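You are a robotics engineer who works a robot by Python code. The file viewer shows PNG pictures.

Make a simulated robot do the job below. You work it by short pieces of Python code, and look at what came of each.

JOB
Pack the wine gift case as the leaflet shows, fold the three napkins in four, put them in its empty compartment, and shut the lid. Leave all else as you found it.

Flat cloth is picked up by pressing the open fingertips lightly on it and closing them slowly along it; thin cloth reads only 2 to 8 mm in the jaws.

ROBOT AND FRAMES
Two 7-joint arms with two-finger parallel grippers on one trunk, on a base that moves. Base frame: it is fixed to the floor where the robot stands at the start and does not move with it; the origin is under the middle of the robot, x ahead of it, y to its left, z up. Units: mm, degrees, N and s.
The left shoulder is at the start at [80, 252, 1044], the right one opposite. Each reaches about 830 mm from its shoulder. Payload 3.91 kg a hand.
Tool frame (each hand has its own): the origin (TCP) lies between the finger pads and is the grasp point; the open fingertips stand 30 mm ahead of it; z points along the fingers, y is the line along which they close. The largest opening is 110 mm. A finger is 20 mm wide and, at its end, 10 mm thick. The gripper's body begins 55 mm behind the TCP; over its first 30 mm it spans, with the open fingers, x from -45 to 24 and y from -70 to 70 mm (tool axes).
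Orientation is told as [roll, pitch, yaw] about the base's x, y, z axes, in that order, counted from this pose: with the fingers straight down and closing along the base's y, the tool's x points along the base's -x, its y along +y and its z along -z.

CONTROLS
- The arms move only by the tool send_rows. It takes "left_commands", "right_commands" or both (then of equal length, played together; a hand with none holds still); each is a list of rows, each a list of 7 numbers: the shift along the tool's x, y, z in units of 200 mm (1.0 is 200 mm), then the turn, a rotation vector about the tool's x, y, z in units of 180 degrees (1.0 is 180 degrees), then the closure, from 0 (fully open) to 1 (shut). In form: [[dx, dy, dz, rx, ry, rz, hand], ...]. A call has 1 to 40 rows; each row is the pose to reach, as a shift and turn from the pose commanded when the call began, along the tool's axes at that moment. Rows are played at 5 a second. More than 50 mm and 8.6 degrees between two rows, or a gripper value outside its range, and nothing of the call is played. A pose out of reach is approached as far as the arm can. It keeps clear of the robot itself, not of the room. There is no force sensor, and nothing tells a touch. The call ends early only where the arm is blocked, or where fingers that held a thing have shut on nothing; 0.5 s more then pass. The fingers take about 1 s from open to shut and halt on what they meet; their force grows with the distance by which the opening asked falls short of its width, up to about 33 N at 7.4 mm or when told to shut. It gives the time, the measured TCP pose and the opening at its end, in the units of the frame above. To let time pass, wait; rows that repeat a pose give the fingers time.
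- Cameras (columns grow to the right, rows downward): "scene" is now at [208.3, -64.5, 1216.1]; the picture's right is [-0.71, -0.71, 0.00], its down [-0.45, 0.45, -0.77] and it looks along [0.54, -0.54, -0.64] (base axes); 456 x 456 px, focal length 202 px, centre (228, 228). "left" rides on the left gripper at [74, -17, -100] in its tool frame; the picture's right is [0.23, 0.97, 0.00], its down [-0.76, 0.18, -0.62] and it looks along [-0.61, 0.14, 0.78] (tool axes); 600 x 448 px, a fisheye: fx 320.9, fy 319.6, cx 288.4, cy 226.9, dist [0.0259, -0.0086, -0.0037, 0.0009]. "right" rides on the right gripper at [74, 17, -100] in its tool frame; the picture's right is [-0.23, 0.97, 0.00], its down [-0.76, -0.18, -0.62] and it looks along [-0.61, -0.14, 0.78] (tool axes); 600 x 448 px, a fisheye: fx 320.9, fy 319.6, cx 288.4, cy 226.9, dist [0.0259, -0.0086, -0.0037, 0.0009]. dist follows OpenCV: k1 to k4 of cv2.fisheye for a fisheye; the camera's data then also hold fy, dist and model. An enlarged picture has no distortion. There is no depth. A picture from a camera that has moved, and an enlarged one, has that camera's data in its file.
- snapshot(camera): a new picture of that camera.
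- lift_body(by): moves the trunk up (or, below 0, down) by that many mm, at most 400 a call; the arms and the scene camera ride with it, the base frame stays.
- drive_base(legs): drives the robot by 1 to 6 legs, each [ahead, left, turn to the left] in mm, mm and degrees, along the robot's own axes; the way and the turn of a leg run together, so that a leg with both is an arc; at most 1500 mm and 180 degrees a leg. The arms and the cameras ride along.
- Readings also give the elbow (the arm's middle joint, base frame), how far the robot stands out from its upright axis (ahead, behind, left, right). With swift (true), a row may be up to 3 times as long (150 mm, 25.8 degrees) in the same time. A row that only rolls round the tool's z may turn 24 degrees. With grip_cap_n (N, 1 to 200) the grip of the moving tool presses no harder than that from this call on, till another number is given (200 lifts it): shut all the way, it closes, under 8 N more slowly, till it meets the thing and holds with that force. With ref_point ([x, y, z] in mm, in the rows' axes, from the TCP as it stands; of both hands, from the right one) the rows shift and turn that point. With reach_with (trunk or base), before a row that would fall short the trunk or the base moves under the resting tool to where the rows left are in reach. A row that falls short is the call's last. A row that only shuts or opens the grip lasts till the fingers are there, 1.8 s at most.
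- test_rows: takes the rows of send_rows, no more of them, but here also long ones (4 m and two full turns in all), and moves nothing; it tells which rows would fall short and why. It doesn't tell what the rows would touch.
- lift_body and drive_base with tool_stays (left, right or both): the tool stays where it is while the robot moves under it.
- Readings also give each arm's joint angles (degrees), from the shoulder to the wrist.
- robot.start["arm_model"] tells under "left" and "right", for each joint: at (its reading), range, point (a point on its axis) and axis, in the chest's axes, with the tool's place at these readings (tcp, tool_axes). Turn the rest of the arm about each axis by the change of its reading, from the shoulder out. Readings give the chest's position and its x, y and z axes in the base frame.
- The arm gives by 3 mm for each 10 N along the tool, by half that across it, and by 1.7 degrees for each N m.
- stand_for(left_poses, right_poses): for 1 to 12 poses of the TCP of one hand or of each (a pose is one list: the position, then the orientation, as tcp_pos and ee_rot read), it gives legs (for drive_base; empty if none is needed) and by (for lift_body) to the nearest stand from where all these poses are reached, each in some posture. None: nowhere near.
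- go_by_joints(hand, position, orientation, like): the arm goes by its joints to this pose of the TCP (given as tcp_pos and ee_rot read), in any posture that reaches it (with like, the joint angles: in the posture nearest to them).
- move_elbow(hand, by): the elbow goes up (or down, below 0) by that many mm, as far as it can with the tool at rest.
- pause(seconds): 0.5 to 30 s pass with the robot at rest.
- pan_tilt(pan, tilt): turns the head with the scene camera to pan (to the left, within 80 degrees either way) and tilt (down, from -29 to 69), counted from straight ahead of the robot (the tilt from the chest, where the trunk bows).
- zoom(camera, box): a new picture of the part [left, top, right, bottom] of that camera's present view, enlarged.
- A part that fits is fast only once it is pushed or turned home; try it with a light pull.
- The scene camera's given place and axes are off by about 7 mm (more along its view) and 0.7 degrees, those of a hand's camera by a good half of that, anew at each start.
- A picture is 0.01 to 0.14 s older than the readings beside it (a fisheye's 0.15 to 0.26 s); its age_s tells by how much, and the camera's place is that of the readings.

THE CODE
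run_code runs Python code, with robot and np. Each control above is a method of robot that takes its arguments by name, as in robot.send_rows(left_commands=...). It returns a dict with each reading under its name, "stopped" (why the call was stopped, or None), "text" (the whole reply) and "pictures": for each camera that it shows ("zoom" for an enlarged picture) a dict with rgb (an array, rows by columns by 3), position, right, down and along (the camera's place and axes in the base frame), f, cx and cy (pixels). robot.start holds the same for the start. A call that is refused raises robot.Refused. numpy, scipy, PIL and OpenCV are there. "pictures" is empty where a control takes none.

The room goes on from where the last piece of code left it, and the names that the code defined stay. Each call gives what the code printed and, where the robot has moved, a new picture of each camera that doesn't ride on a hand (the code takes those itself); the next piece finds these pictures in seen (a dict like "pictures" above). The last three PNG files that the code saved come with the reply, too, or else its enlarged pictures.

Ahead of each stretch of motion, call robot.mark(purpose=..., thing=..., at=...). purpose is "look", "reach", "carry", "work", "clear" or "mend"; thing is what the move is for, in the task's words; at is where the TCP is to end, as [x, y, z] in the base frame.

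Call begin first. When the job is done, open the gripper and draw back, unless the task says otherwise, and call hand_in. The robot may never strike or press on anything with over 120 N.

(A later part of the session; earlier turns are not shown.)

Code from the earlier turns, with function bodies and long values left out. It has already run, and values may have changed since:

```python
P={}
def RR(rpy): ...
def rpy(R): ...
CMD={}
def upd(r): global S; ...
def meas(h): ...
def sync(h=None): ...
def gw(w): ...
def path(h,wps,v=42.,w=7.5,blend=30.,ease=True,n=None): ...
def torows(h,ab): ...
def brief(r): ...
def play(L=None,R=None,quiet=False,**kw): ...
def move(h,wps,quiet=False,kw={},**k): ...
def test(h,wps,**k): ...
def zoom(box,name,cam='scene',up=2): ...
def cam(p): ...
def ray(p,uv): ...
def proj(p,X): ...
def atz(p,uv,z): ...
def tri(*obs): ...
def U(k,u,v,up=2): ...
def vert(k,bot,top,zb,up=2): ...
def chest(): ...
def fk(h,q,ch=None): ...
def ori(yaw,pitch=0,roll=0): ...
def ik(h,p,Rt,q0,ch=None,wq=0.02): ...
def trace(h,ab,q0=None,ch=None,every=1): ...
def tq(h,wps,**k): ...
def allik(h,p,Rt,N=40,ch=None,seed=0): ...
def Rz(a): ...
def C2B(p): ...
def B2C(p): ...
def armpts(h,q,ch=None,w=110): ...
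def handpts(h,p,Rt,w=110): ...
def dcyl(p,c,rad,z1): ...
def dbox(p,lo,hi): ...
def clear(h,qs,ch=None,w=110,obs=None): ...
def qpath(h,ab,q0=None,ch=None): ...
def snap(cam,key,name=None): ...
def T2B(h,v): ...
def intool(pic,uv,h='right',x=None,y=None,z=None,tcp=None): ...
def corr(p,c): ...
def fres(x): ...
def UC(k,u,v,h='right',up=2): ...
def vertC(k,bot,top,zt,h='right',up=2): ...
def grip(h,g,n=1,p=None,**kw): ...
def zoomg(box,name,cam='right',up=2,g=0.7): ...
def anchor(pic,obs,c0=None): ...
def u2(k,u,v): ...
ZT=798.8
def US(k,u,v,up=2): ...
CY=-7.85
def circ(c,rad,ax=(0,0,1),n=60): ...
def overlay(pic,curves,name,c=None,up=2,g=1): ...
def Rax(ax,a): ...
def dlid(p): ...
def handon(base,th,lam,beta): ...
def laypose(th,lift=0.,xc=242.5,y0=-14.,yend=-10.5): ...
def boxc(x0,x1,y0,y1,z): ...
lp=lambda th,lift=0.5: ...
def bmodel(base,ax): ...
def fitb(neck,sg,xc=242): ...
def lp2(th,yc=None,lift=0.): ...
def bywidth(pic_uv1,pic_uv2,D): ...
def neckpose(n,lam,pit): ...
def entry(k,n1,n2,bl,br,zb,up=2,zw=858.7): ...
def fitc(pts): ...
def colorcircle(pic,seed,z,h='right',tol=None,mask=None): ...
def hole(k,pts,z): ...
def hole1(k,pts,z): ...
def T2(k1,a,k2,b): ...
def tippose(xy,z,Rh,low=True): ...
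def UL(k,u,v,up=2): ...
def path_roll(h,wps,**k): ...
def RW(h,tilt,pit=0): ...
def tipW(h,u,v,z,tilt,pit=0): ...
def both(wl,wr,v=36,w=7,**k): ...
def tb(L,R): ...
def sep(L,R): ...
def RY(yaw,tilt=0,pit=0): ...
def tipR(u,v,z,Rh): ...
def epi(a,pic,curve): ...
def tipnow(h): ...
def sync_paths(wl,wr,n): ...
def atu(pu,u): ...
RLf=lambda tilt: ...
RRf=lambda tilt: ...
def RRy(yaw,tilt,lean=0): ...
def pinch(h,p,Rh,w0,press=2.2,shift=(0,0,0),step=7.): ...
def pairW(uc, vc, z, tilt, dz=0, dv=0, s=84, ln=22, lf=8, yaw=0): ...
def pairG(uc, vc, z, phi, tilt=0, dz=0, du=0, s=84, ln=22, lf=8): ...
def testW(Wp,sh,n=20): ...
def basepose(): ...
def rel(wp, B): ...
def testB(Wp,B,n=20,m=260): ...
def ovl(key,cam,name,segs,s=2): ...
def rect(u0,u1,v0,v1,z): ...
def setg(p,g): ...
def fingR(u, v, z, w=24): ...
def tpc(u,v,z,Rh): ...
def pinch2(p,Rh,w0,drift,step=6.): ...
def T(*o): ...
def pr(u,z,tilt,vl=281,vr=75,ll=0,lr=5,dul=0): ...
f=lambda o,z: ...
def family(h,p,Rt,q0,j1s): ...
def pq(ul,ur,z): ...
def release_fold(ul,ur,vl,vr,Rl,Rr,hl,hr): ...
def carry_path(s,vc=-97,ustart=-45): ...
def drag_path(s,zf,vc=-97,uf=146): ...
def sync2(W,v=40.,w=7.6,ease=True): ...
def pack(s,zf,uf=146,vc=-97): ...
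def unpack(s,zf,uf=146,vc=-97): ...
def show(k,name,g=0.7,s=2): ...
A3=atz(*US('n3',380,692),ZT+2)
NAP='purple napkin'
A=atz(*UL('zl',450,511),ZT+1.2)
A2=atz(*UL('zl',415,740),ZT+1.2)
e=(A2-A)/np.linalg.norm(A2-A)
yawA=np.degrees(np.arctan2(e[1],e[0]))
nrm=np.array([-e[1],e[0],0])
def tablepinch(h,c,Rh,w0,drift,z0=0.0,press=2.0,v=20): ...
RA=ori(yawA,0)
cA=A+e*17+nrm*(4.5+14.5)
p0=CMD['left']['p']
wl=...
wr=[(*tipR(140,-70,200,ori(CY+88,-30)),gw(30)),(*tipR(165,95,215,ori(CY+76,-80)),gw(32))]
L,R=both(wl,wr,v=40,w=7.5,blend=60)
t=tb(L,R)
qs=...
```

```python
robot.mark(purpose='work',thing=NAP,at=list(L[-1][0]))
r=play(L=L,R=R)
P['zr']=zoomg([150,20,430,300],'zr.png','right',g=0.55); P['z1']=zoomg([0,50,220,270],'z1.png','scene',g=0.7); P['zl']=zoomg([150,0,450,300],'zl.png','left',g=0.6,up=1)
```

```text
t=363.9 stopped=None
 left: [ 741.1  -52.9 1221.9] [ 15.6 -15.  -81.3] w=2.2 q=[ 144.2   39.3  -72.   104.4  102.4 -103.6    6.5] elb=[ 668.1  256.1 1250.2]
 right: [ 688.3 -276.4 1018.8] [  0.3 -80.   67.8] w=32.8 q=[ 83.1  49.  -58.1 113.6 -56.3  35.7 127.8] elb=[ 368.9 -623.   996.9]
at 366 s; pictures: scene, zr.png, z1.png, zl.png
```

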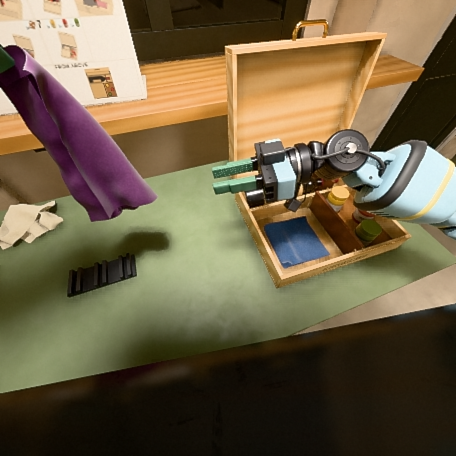

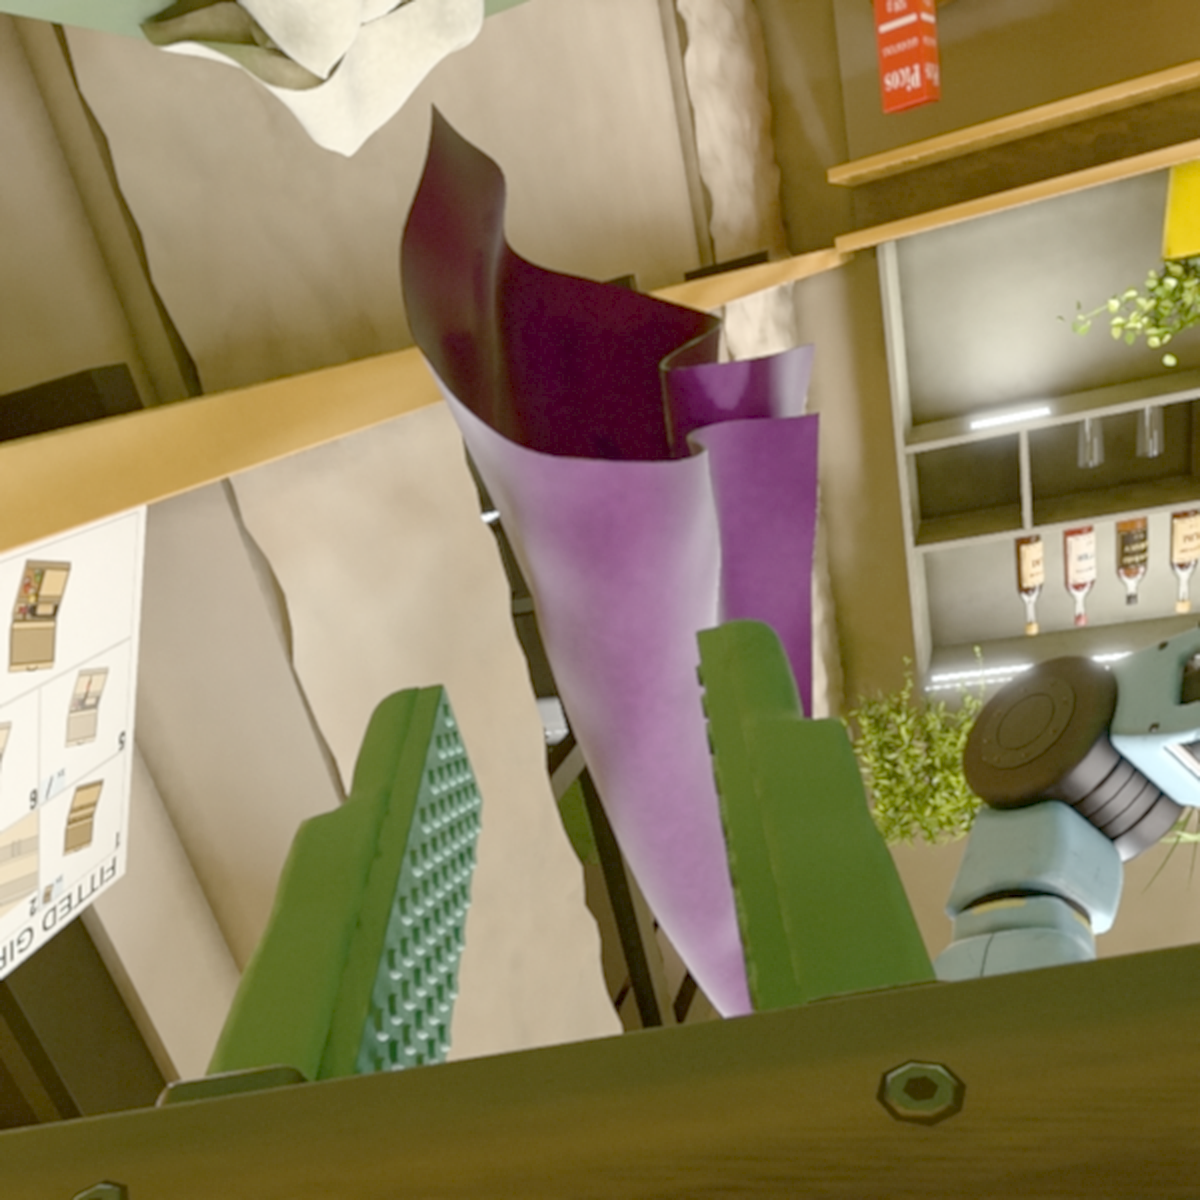

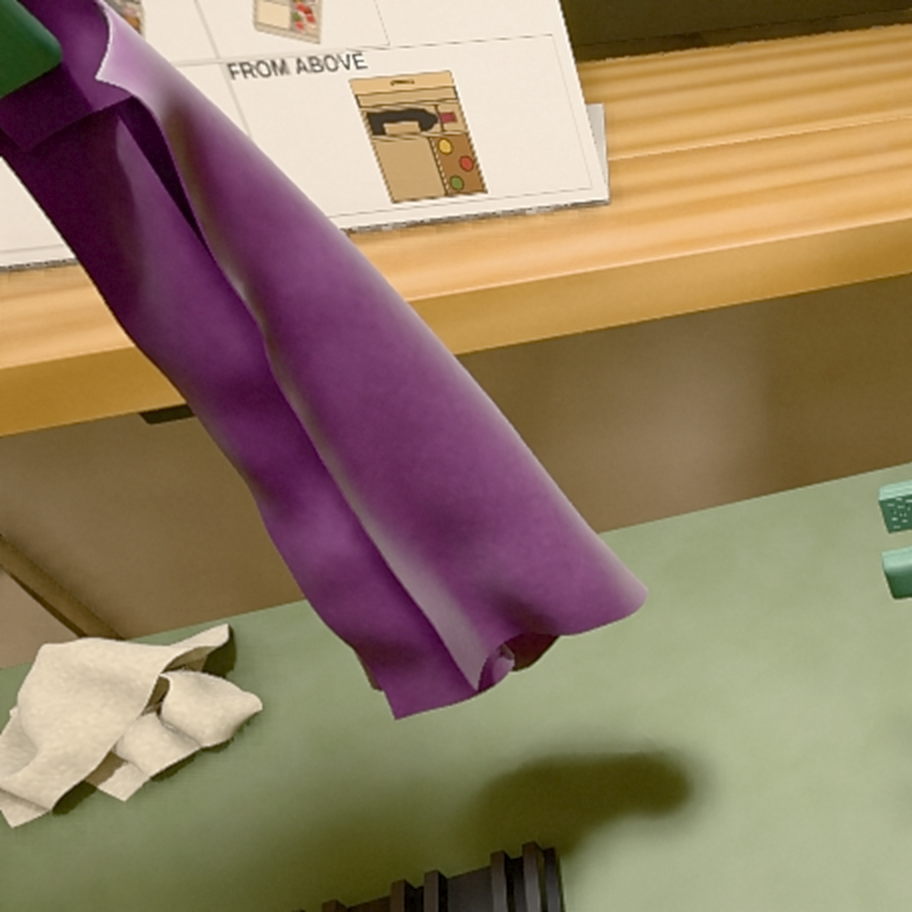

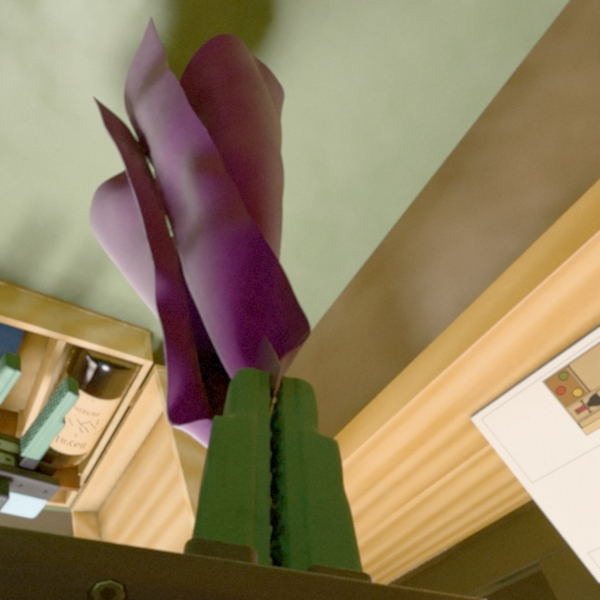

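```python
print('near corner',T(US('z1',395,718),UC('zr',818,413),UL('zl',94,97,up=1)))
print('other corner',T(US('z1',377,688),UC('zr',813,345),UL('zl',151,18,up=1)))
print('bottom',T(UC('zr',433,103),US('z1',520,668)))
print('flap base',T(US('z1',505,650),UC('zr',688,438)),'near bump',T(US('z1',478,690),UC('zr',707,450)), 'right bump',T(US('z1',645,597),UC('zr',520,450)))
pic=UL('zl',0,0)[0]; curve=[(2*a,2*b) for a,b in [(94,97),(105,125),(120,152),(135,200),(152,260),(158,320),(166,380),(170,420)]]
for uv in [(385,690),(362,655),(320,615),(285,560),(245,480)]:
    X,e,q=epi(US('z1',*uv),pic,curve); print(B2C(X).round(1),round(e,1),q.round())
P['zl2']=zoomg([160,0,300,140],'zl2.png','left',g=0.55)
```

```text
near corner (array([144.4, 289. , 206. ]), array([11.6,  8.6, 10.3]))
other corner (array([159.1, 314. , 192.3]), array([8.8, 6.3, 3. ]))
bottom (array([241.3, 285.9, 112.1]), array([1.9, 1.9]))
flap base (array([178.9, 261.4, 196.3]), array([4.9, 4.9])) near bump (array([170.4, 272.9, 196.3]), array([13., 13.])) right bump (array([202.7, 201.5, 185.8]), array([4.2, 4.2]))
[137.1 289.3 227.6] 8.7 [188. 194.]
[138.1 291.5 242.3] 1.4 [188. 194.]
[139.2 294.7 261.8] 0.0 [197. 217.]
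[144.7 294.4 281.5] 0.2 [228. 282.]
[151.7 291.6 306.4] 0.3 [264. 380.]
at 369 s; pictures: zl2.png
```

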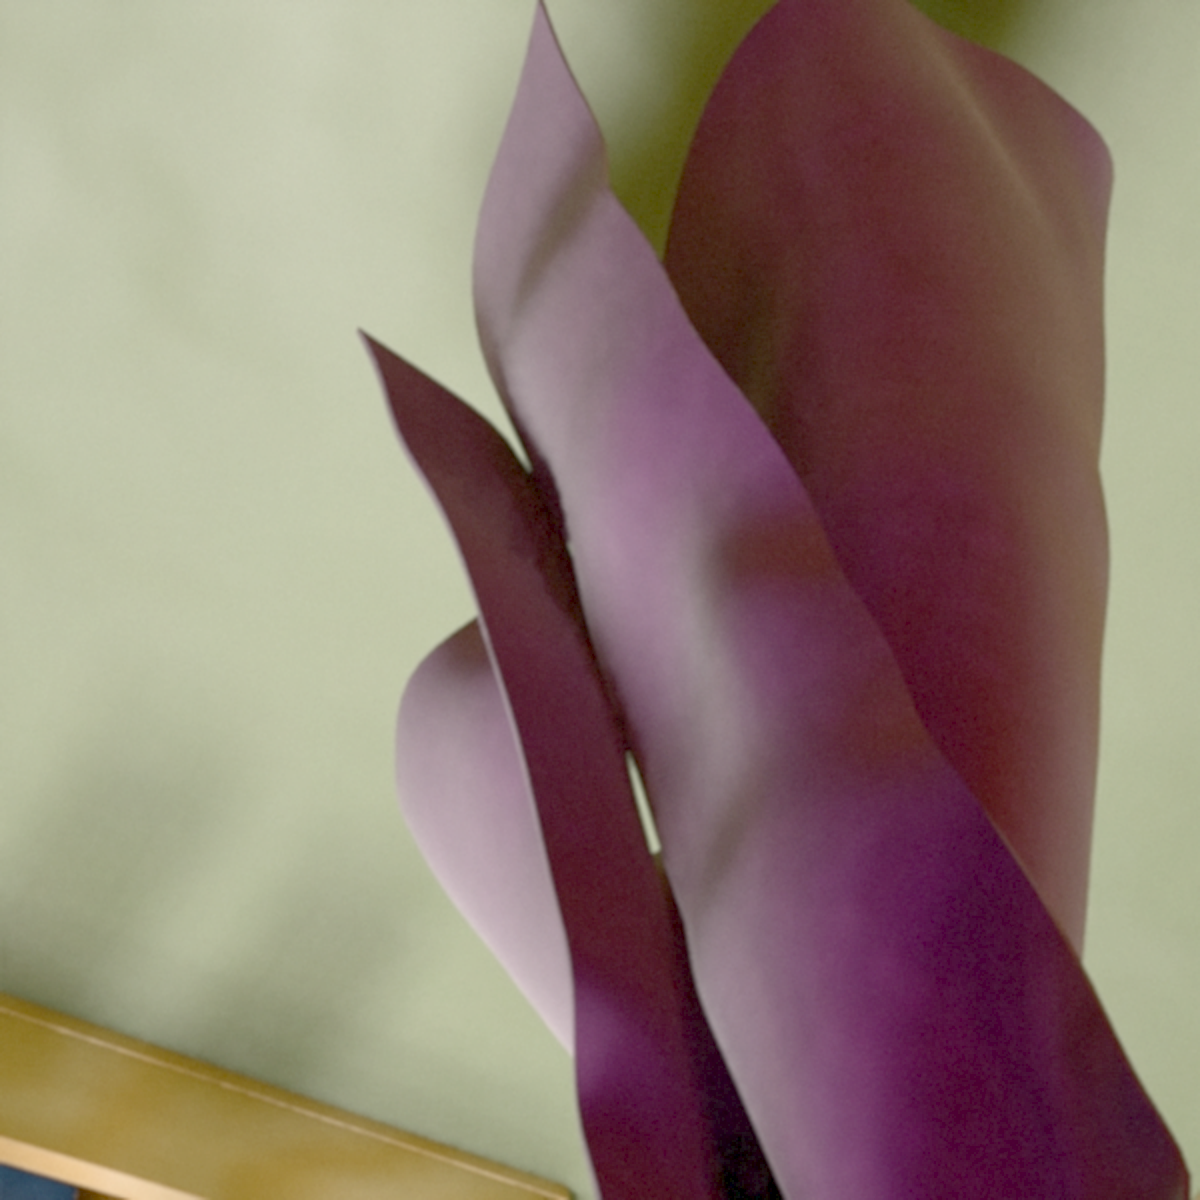

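```python
P['zr']=zoomg([270,70,370,170],'zr.png','right',g=0.55); P['z1']=zoomg([60,160,140,240],'z1.png','scene',g=0.55); P['zl2']=zoomg([160,0,300,140],'zl2.png','left',g=0.55,up=1)
```

```text
at 369 s; pictures: zr.png, z1.png, zl2.png
```

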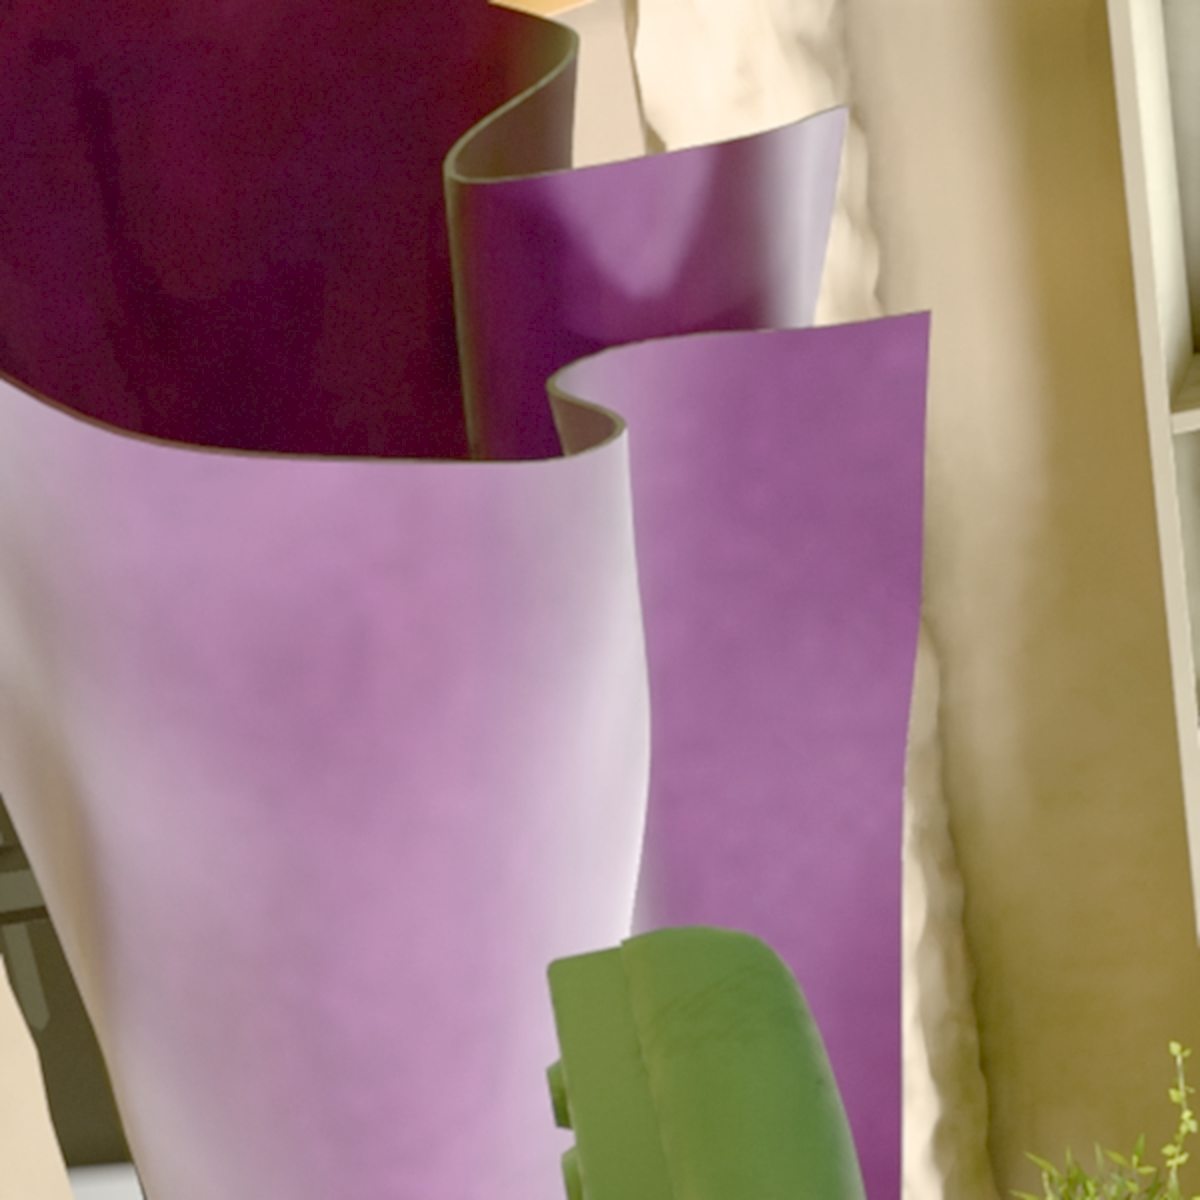

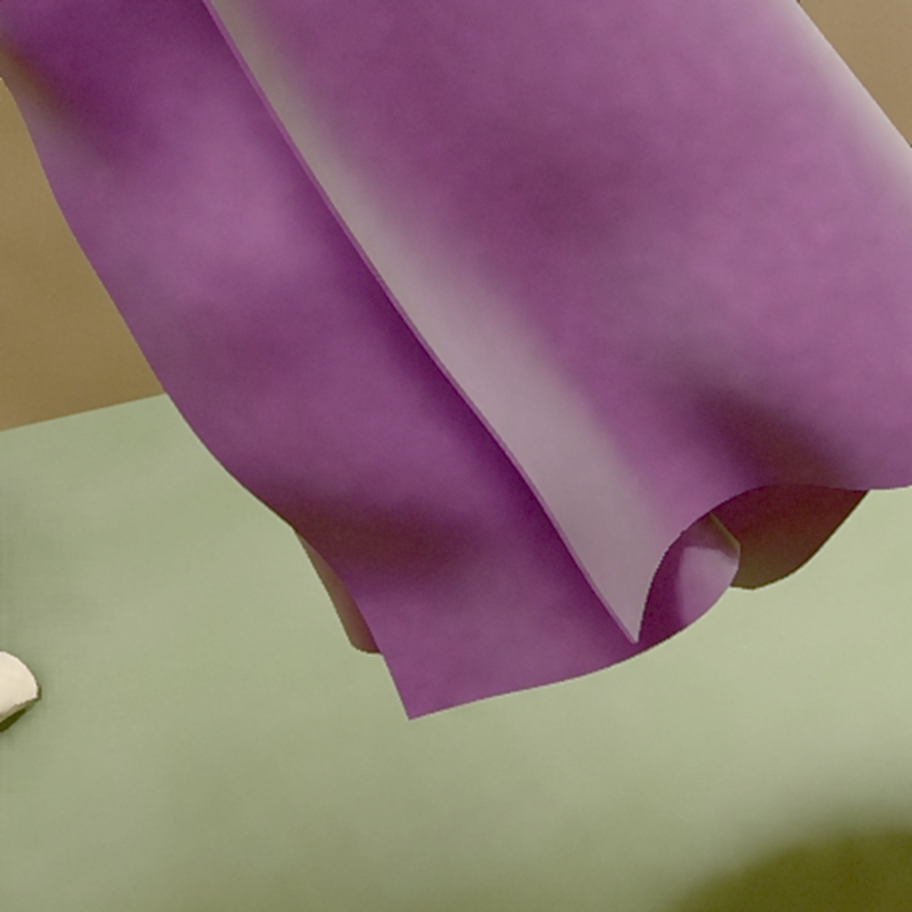

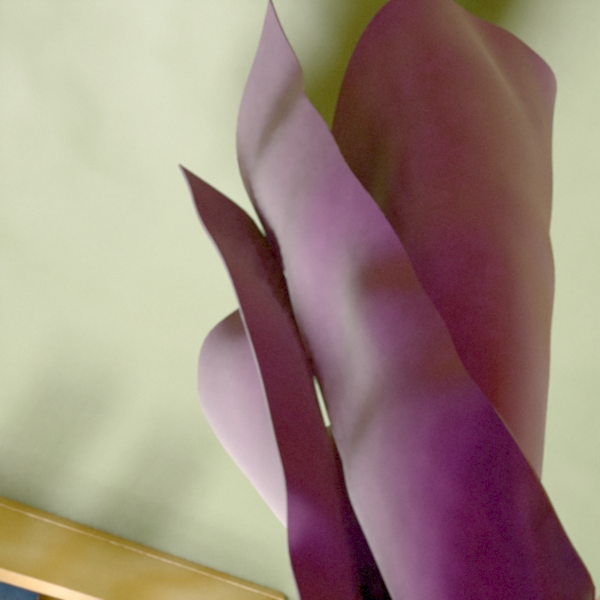

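```python
X,e=tri(US('z1',635,643),UC('zr',930,311),UL('zl2',179,164,up=1)); K=B2C(X); print('corner',K.round(1),e.round(1))
print('other',T(US('z1',410,719),UC('zr',847,107),UL('zl2',271,0,up=1)))
pic=UC('zr',0,0)[0]
for uv in [(590,580),(545,510),(480,420),(400,310)]:
    X,e,q=epi(US('z1',*uv),pic,[(930,311),(924,500),(915,680),(903,800),(900,1200)]); print('edge',B2C(X).round(1),round(e,1),q.round())
for uv in [(645,595),(665,550),(700,515)]:
    X,e,q=epi(US('z1',*uv),pic,[(930,311),(800,326),(650,340),(580,360),(550,385)]); print('hem',B2C(X).round(1),round(e,1),q.round())
```

```text
corner [147.5 270.6 200.8] [1.  1.6 2.4]
other (array([157.5, 309.2, 186. ]), array([0.7, 1.5, 2.1]))
edge [150.9 271.  212.6] 0.2 [926. 453.]
edge [153.  271.1 225.7] 0.2 [918. 612.]
edge [156.2 272.6 240.7] 0.1 [905. 780.]
edge [158.9 273.8 258.6] 0.4 [902. 967.]
hem [158.  268.6 200.2] 0.1 [822. 324.]
hem [168.  266.2 198.9] 0.2 [700. 335.]
hem [174.3 261.1 198.2] 0.1 [618. 349.]
at 369 s; pictures: none, as the robot has not moved
```

```python
tl0=tipnow('left'); Rl0=CMD['left']['R']
for rot,yw in ((66,56),(78,66),(88,76)):
    Rl=Rz(rot)@Rl0; tl1=np.array([190,280,405.]); e0=tl1+Rz(rot)@(np.array([152,271,220.])-tl0)
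    Ra=ori(CY+yw,-82); za=Ra[:,2]@Rz(CY)
    wl=[(*tipR(*tl1,Rl),1.)]; wr=[(*tipR(*(e0-za*48),Ra),gw(30))]
    L,R=both(wl,wr,v=30,w=7); print(rot,e0.round(),len(L),tb(L+[L[-1]],R+[(*tipR(*(e0+za*15),Ra),gw(30))]))
    for h,ab in (('left',L),('right',R)):
        qs=qpath(h,ab); print(qs[-1].round(),fk(h,qs[-1])[2][3].round())
```

```text
66 [192. 238. 230.] 11 every row is in reach
[ 155.   25.  -88.   92.  105. -115.   69.] [ 652.  180. 1312.]
[  54.    8.  -30.  128. -134.   62.  172.] [ 394. -417.  835.]
78 [201. 239. 230.] 13 every row is in reach
[ 159.   22.  -94.   88.  109. -115.   78.] [ 643.  168. 1326.]
[  75.   28.  -49.  119. -109.   38.  172.] [ 426. -539.  928.]
88 [208. 241. 230.] 15 every row is in reach
[ 161.   20.  -98.   85.  113. -115.   86.] [ 636.  158. 1336.]
[ 93.  34. -68. 108. -68.  27. 140.] [ 450. -573. 1007.]
at 369 s; pictures: scene
```

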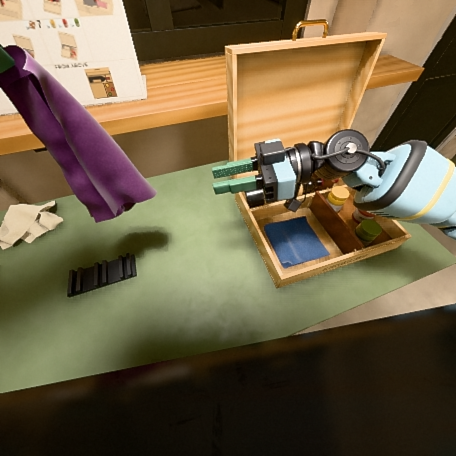

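```python
robot.mark(purpose='reach',thing=NAP,at=list(wr[-1][0]))
r=play(L=L,R=R)
import time; time.sleep(2.5)
P['zr']=zoomg([190,60,390,260],'zr.png','right',g=0.55); P['z1']=zoomg([80,130,190,240],'z1.png','scene',g=0.6)
```

```text
t=372.6 stopped=None
 left: [ 742.5  -78.5 1232. ] [ 15.7 -15.1   6.7] w=2.2 q=[ 160.    20.1  -97.3   84.9  112.1 -115.8   85.9] elb=[ 637.9  158.  1333. ]
 right: [ 732.5 -181.9 1039.4] [ -0.6 -82.1  68.5] w=29.8 q=[ 93.3  34.3 -68.3 107.7 -67.7  26.3 140.7] elb=[ 450.  -574.1 1007.9]
at 373 s; pictures: scene, zr.png, z1.png
```

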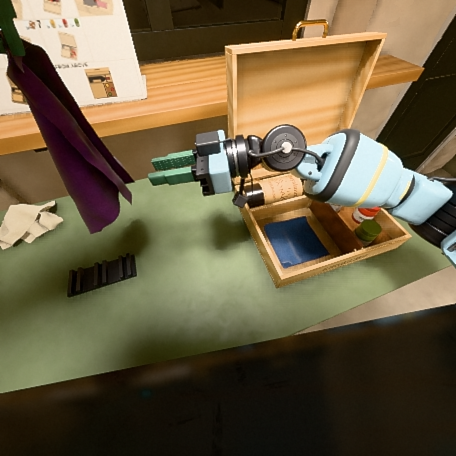

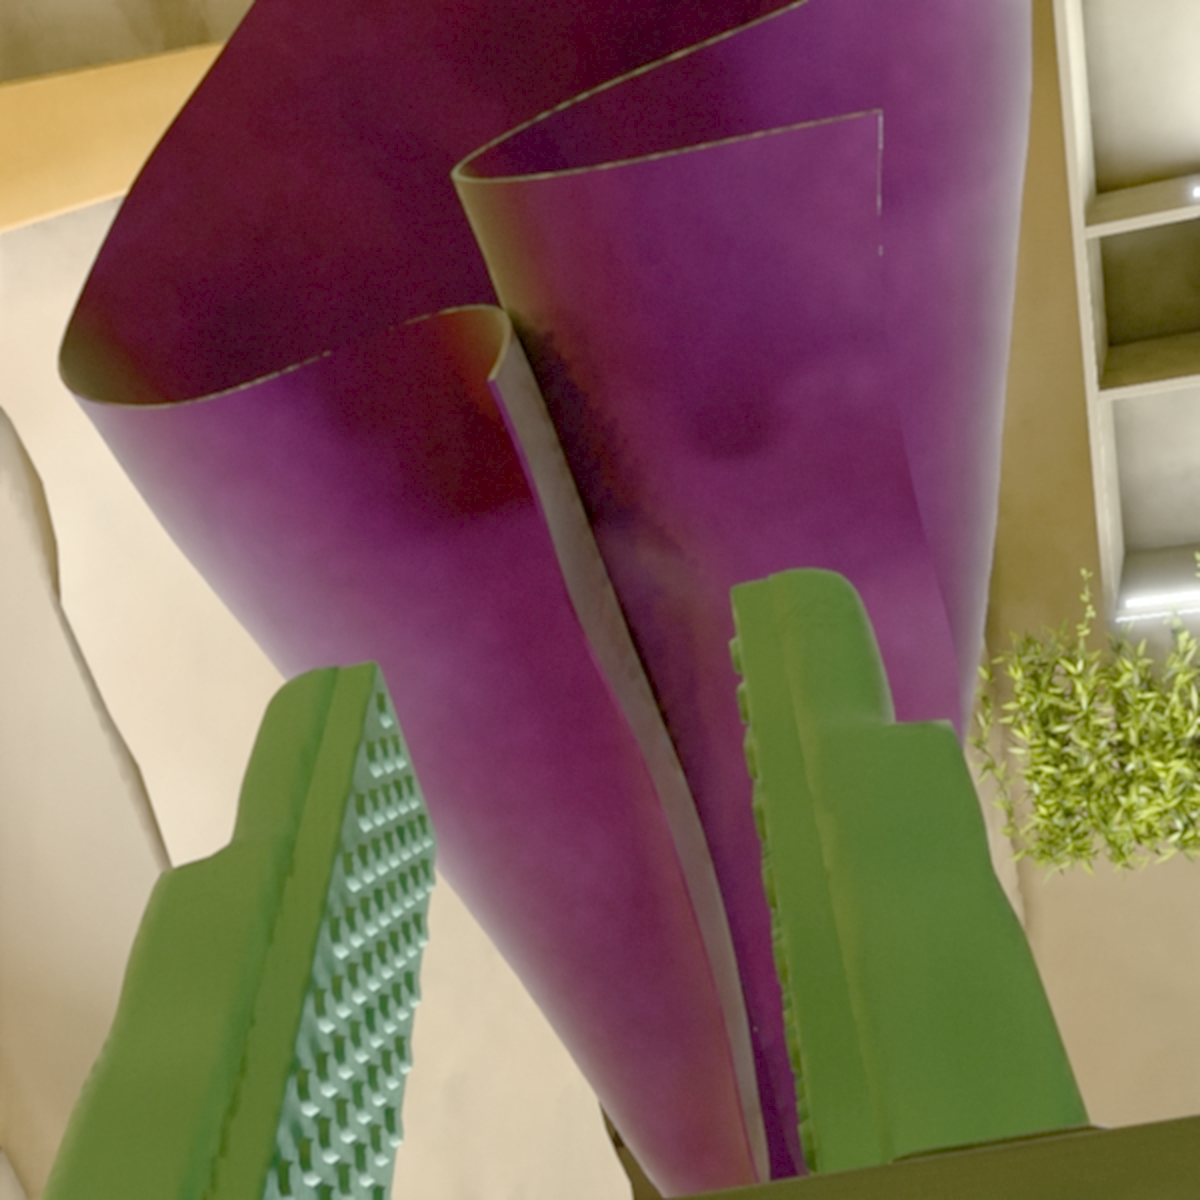

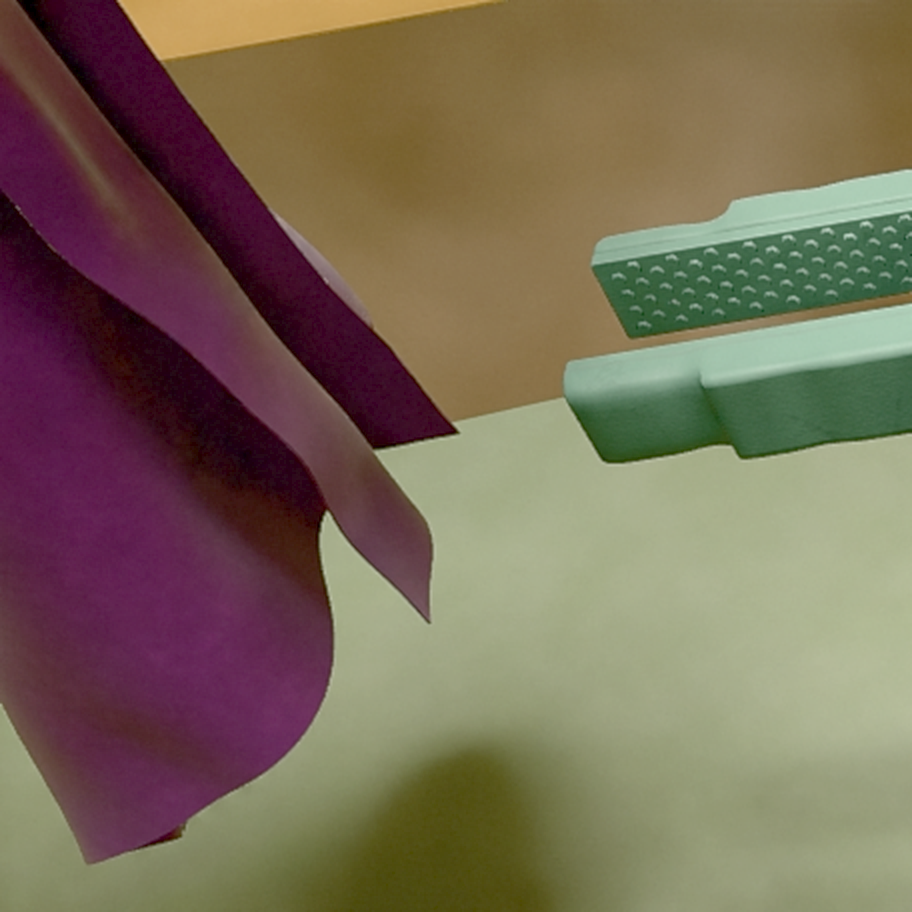

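```python
def tl_(X,k='zr'): return (P[k]['tcp'][1].T@(X-P[k]['tcp'][0])).round(1)
X,e=tri(US('z1',458,432),UC('zr',490,378)); print('corner',tl_(X),e.round(1))
X,e=tri(US('z1',429,623),UC('zr',881,110)); print('other corner',tl_(X),e.round(1))
X,e=tri(US('z1',632,336),UC('zr',374,661)); print('finger',tl_(X),e.round(1))
pic=UC('zr',0,0)[0]
for uv in [(420,385),(380,335),(325,275),(270,205)]:
    X,e,q=epi(US('z1',*uv),pic,[(490,378),(530,490),(570,600),(620,705),(665,820),(710,980)]); print('edge',tl_(X),round(e,1),q.round())
for uv in [(432,540),(405,480),(370,445),(300,360),(240,280)]:
    X,e,q=epi(US('z1',*uv),pic,[(881,110),(881,250),(900,420),(940,600),(965,740)]); print('other edge',tl_(X),round(e,1),q.round())
for uv in [(390,585),(350,545),(330,512)]:
    X,e,q=epi(US('z1',*uv),pic,[(881,110),(700,145),(560,175),(480,183),(455,175)]); print('other hem',tl_(X),round(e,1),q.round())
```

```text
corner [19.  -5.2 70.2] [0. 0.]
other corner [33.7 37.1 76.2] [0.2 0.2]
finger [ 10.4 -16.1  28. ] [0.7 0.7]
edge [ 4.1 -3.7 70.5] 0.0 [538. 513.]
edge [-11.2  -1.6  70.2] 0.1 [589. 639.]
edge [-28.4   1.1  71. ] 0.1 [642. 762.]
edge [-45.3   2.4  71.4] 0.2 [680. 873.]
other edge [13.5 34.4 64.9] 0.0 [894. 363.]
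other edge [-3.6 35.4 60.9] 0.1 [927. 540.]
other edge [-14.3  36.5  61.7] 0.1 [945. 629.]
other edge [-32.2  36.2  65. ] 4.9 [965. 740.]
other edge [-41.6  33.4  71.7] 17.0 [965. 740.]
other hem [31.9 25.9 86.4] 0.0 [760. 133.]
other hem [30.  13.4 97.5] 0.1 [642. 158.]
other hem [ 29.1   2.5 104.3] 0.1 [547. 176.]
at 373 s; pictures: none, as the robot has not moved
```

```python
p0,Ra=CMD['right']['p'],CMD['right']['R']
wps=[(p0+Ra@np.array([0,-3,28]),Ra,gw(23)),(p0+Ra@np.array([0,-3,54]),Ra,gw(21))]
robot.mark(purpose='reach',thing=NAP,at=list(wps[-1][0]))
r=move('right',wps,v=22,blend=10,quiet=True)
P['zr0']=zoomg([200,80,360,240],'zr0.png','right',g=0.55,up=1)
p0=CMD['right']['p']; robot.mark(purpose='work',thing=NAP,at=list(p0))
r=play(R=[(p0+Ra@np.array([0.8,0.,0.8])*(i+1),Ra,gw(w)) for i,w in enumerate([11,0,0])])
P['zr']=zoomg([220,90,350,220],'zr.png','right',g=0.55); P['z1']=zoomg([80,130,190,240],'z1.png','scene',g=0.6)
```

```text
t=375.0 stopped=None
 left: [ 742.6  -78.1 1231.8] [ 15.7 -15.1   6.6] w=2.2 q=[ 159.9   20.2  -97.2   85.   112.  -115.8   85.8] elb=[ 638.9  158.1 1333.1]
 right: [ 756.1 -130.9 1029. ] [ -1.3 -82.1  69.2] w=1.7 q=[ 95.8  25.7 -72.9 101.3 -71.8  22.6 143.3] elb=[ 486.1 -535.9 1010. ]
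at 376 s; pictures: scene, zr0.png, zr.png, z1.png
```

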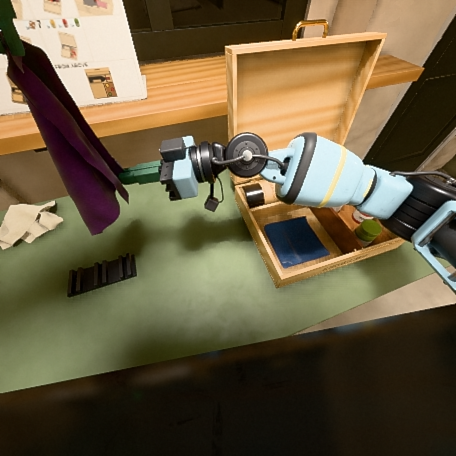

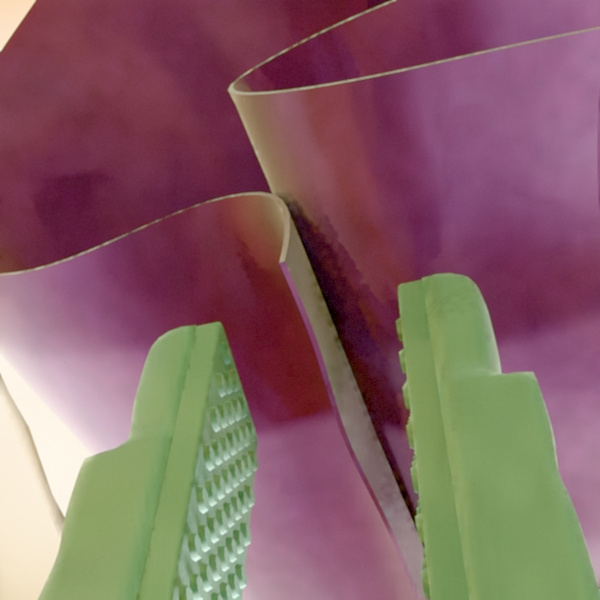

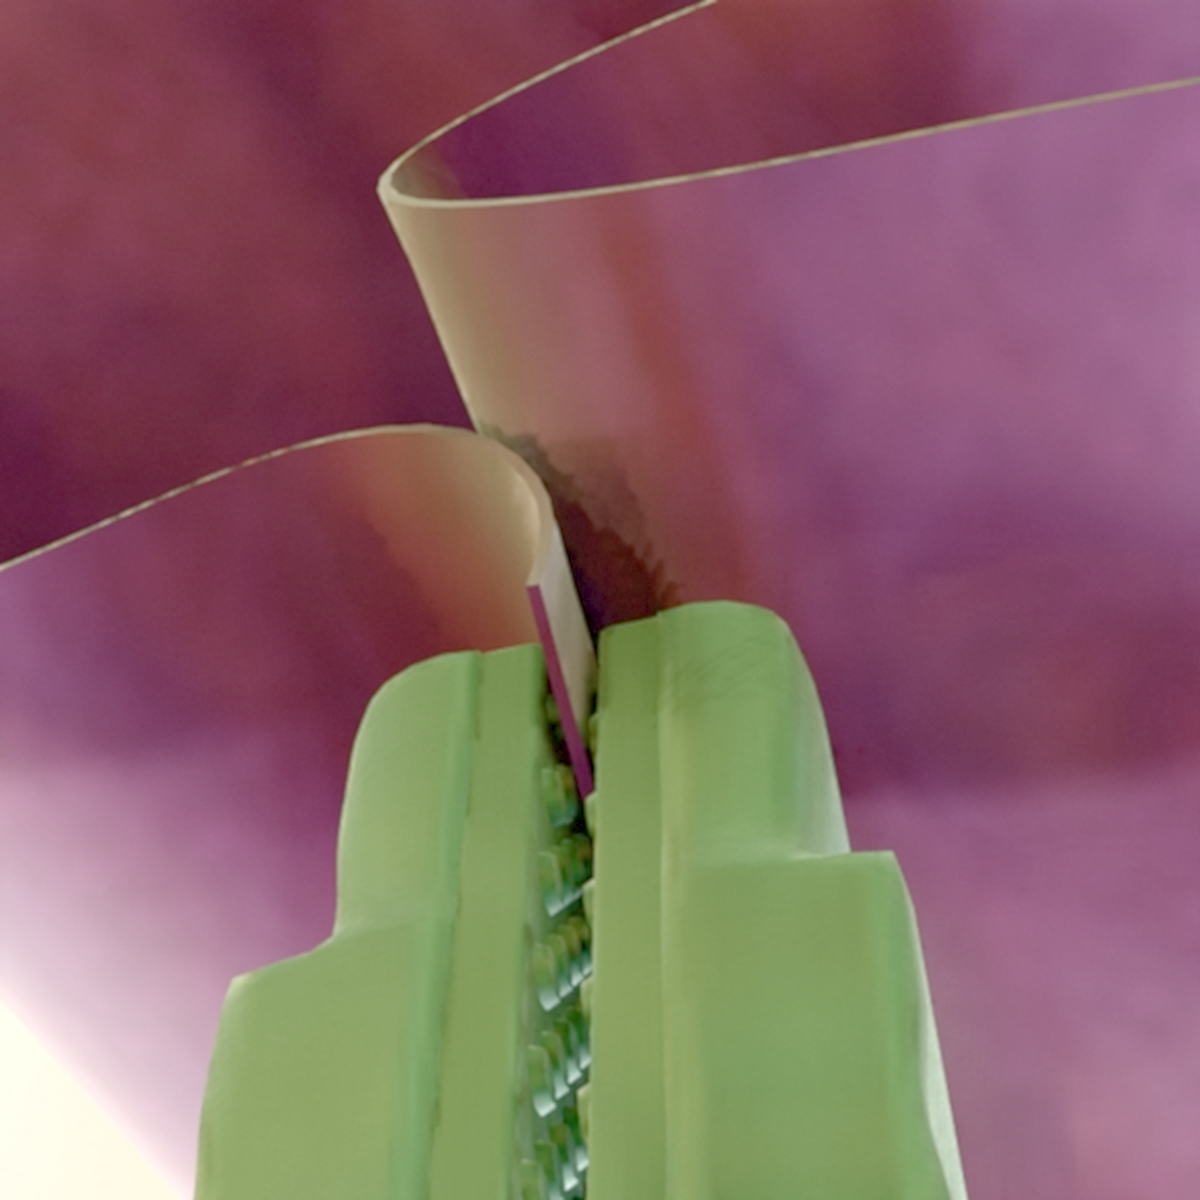

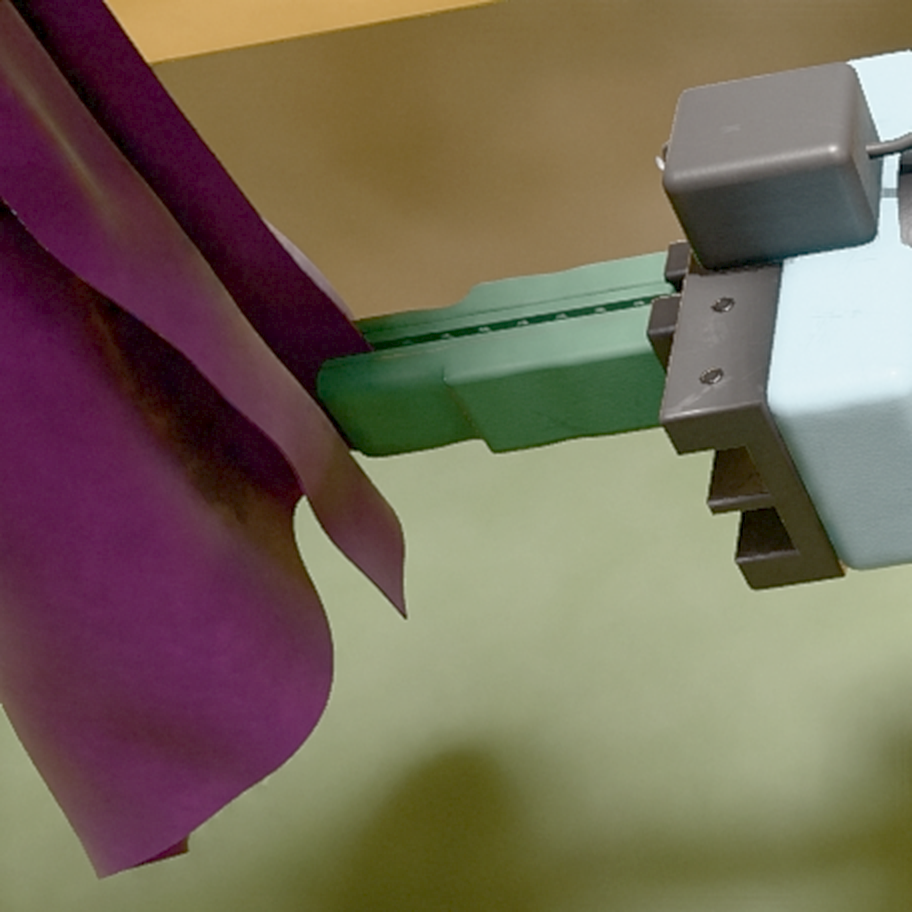

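```python
print(tipnow('left').round(),tipnow('right').round(),np.linalg.norm(tipnow('left')-tipnow('right')))
W=[((*tipR(178,285,362,Rz(52)@Rl0),1.),(*tipR(192,178,245,ori(CY+80,-56)),1.)),
   ((*tipR(130,278,300,RY(-62,12,-6)),1.),(*tipR(135,118,255,RY(87,6,-24)),1.)),
   ((*tipR(75,268,255,RY(-90,8,0)),1.),(*tipR(75,86,255,RY(92,6,4)),1.))]
L,R=sync2(W,v=36,w=7.6); t=tb(L,R); print(len(L),sep(L,R),t); qs=qpath('right',R); print([fk('right',q)[2][3][2].round() for q in qs],qs[-1].round())
if 'every row' in t:
    robot.mark(purpose='work',thing=NAP,at=list(R[-1][0]))
    r=play(L=L,R=R); time.sleep(1.5)
    snap('left','l0'); snap('right','r0'); ovl('l0','left','a.png',[]); ovl('r0','right','b.png',[]); P['z1']=zoomg([70,140,290,360],'z1.png','scene',g=0.6)
```

```text
[190. 280. 405.] [213. 248. 226.] 182.7149843738164
16 [178. 170. 165. 162. 160. 158. 158. 159. 161. 164. 166. 170. 174. 178. 181. 182.] every row is in reach
[np.float64(1023.0), np.float64(1047.0), np.float64(1068.0), np.float64(1088.0), np.float64(1105.0), np.float64(1123.0), np.float64(1139.0), np.float64(1155.0), np.float64(1171.0), np.float64(1185.0), np.float64(1199.0), np.float64(1216.0), np.float64(1233.0), np.float64(1249.0), np.float64(1260.0), np.float64(1265.0)] [145.  23. -90. 115. -70.  92. 171.]
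t=379.2 stopped=None
 left: [ 629.   -64.6 1083.6] [  8.    0.2 -97.7] w=2.2 q=[142.8  36.3 -85.1 127.5 109.8 -94.7  10.9] elb=[ 678.1  236.  1242. ]
 right: [ 605.5 -243.5 1083.9] [-6.1  4.3 83.7] w=1.7 q=[146.   22.8 -91.3 114.7 -69.4  91.4 171. ] elb=[ 481.  -517.  1269.1]
at 381 s; pictures: scene, a.png, b.png, z1.png
```

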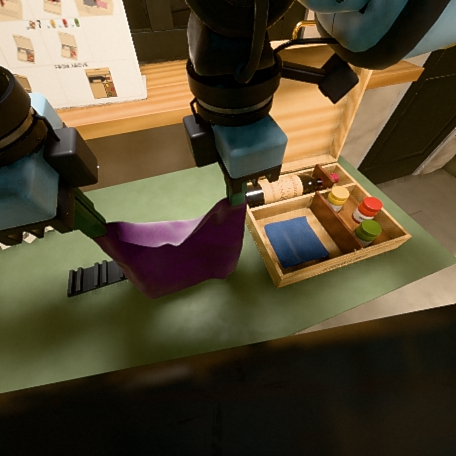

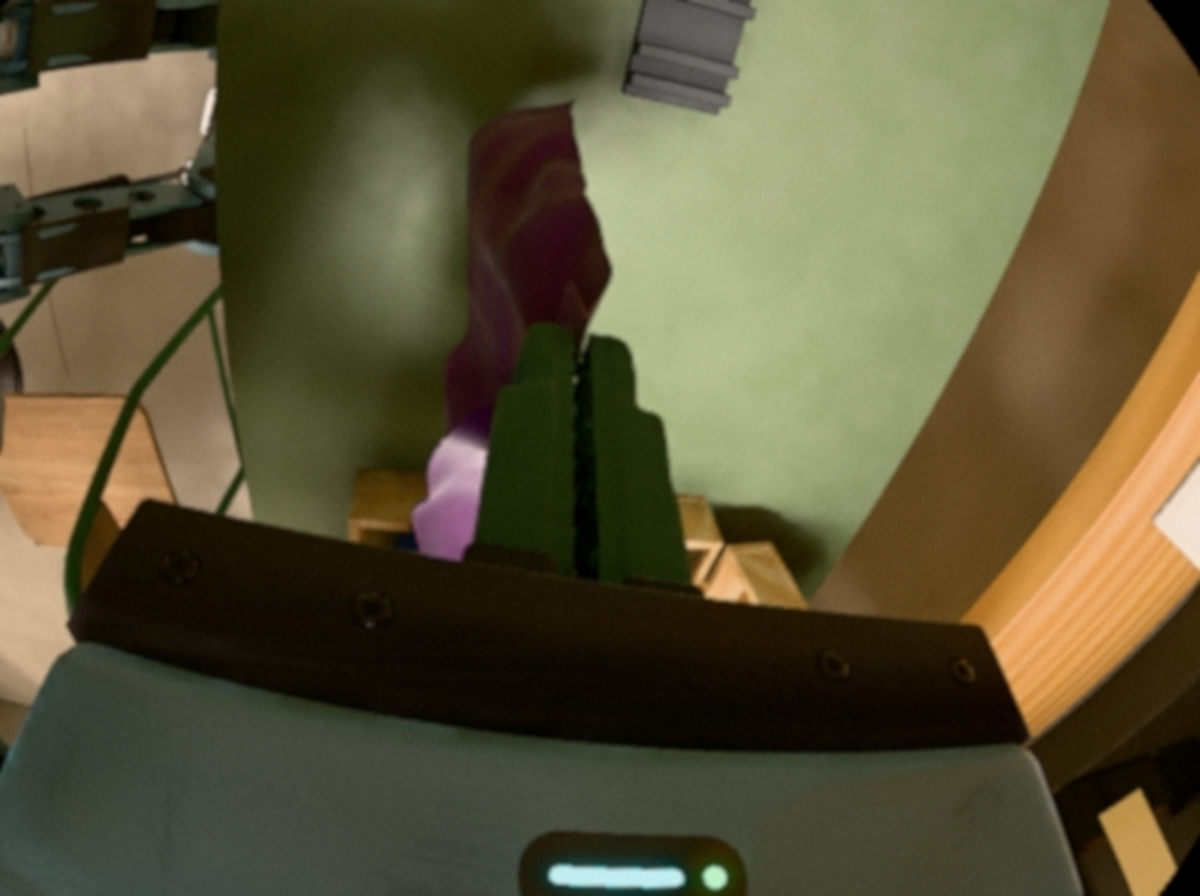

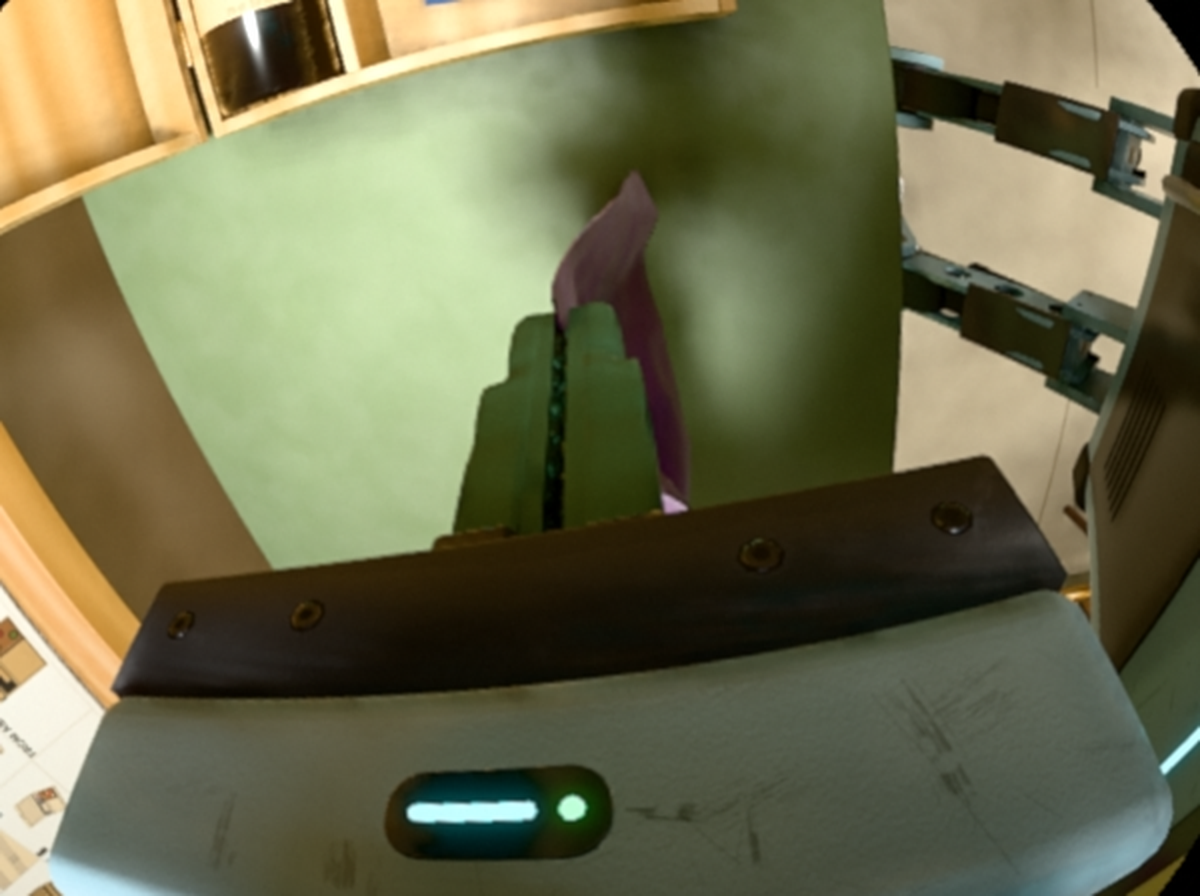

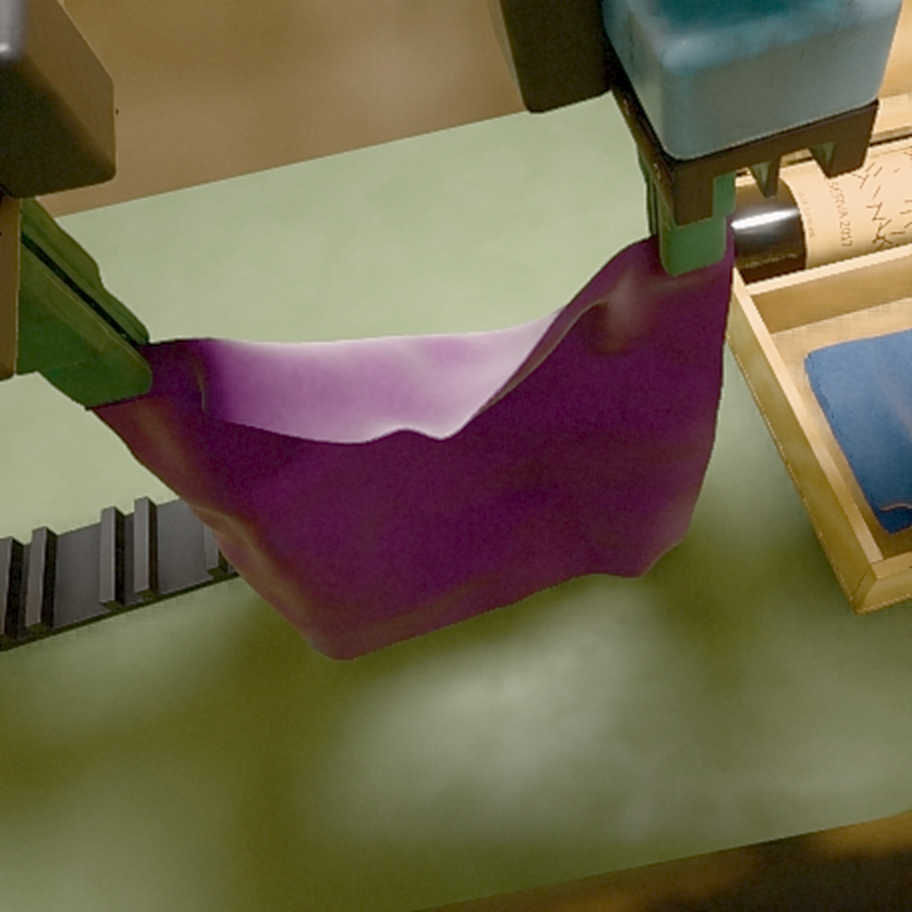

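```python
print('lowR',T(US('z1',683,542),UC('r0',634,170))); print('bulgeR',T(US('z1',638,577),UC('r0',657,212)));print('bulgeL',T(US('z1',345,659),UL('l0',470,145)))
print('top kink',T(US('z1',447,438),UL('l0',412,518)))
o,d=ray(*UL('l0',572,103)); oc=B2C(o); dc=B2C(o+d)-oc; print([(oc+dc*(z-oc[2])/dc[2]).round() for z in (30,50)])
P['zl']=zoomg([200,30,350,200],'zl.png','left',g=0.5,up=2)
```

```text
lowR (array([67.1, 84.3, 22. ]), array([3.7, 3.7]))
bulgeR (array([ 58.5, 113.5,  12.9]), array([3.2, 3.2]))
bulgeL (array([ 51.3, 268.2,  36.6]), array([1.7, 1.7]))
top kink (array([ 43.3, 179.8, 222.2]), array([1.8, 1.8]))
[array([ 99., 300.,  30.]), array([ 96., 303.,  50.])]
at 381 s; pictures: zl.png
```

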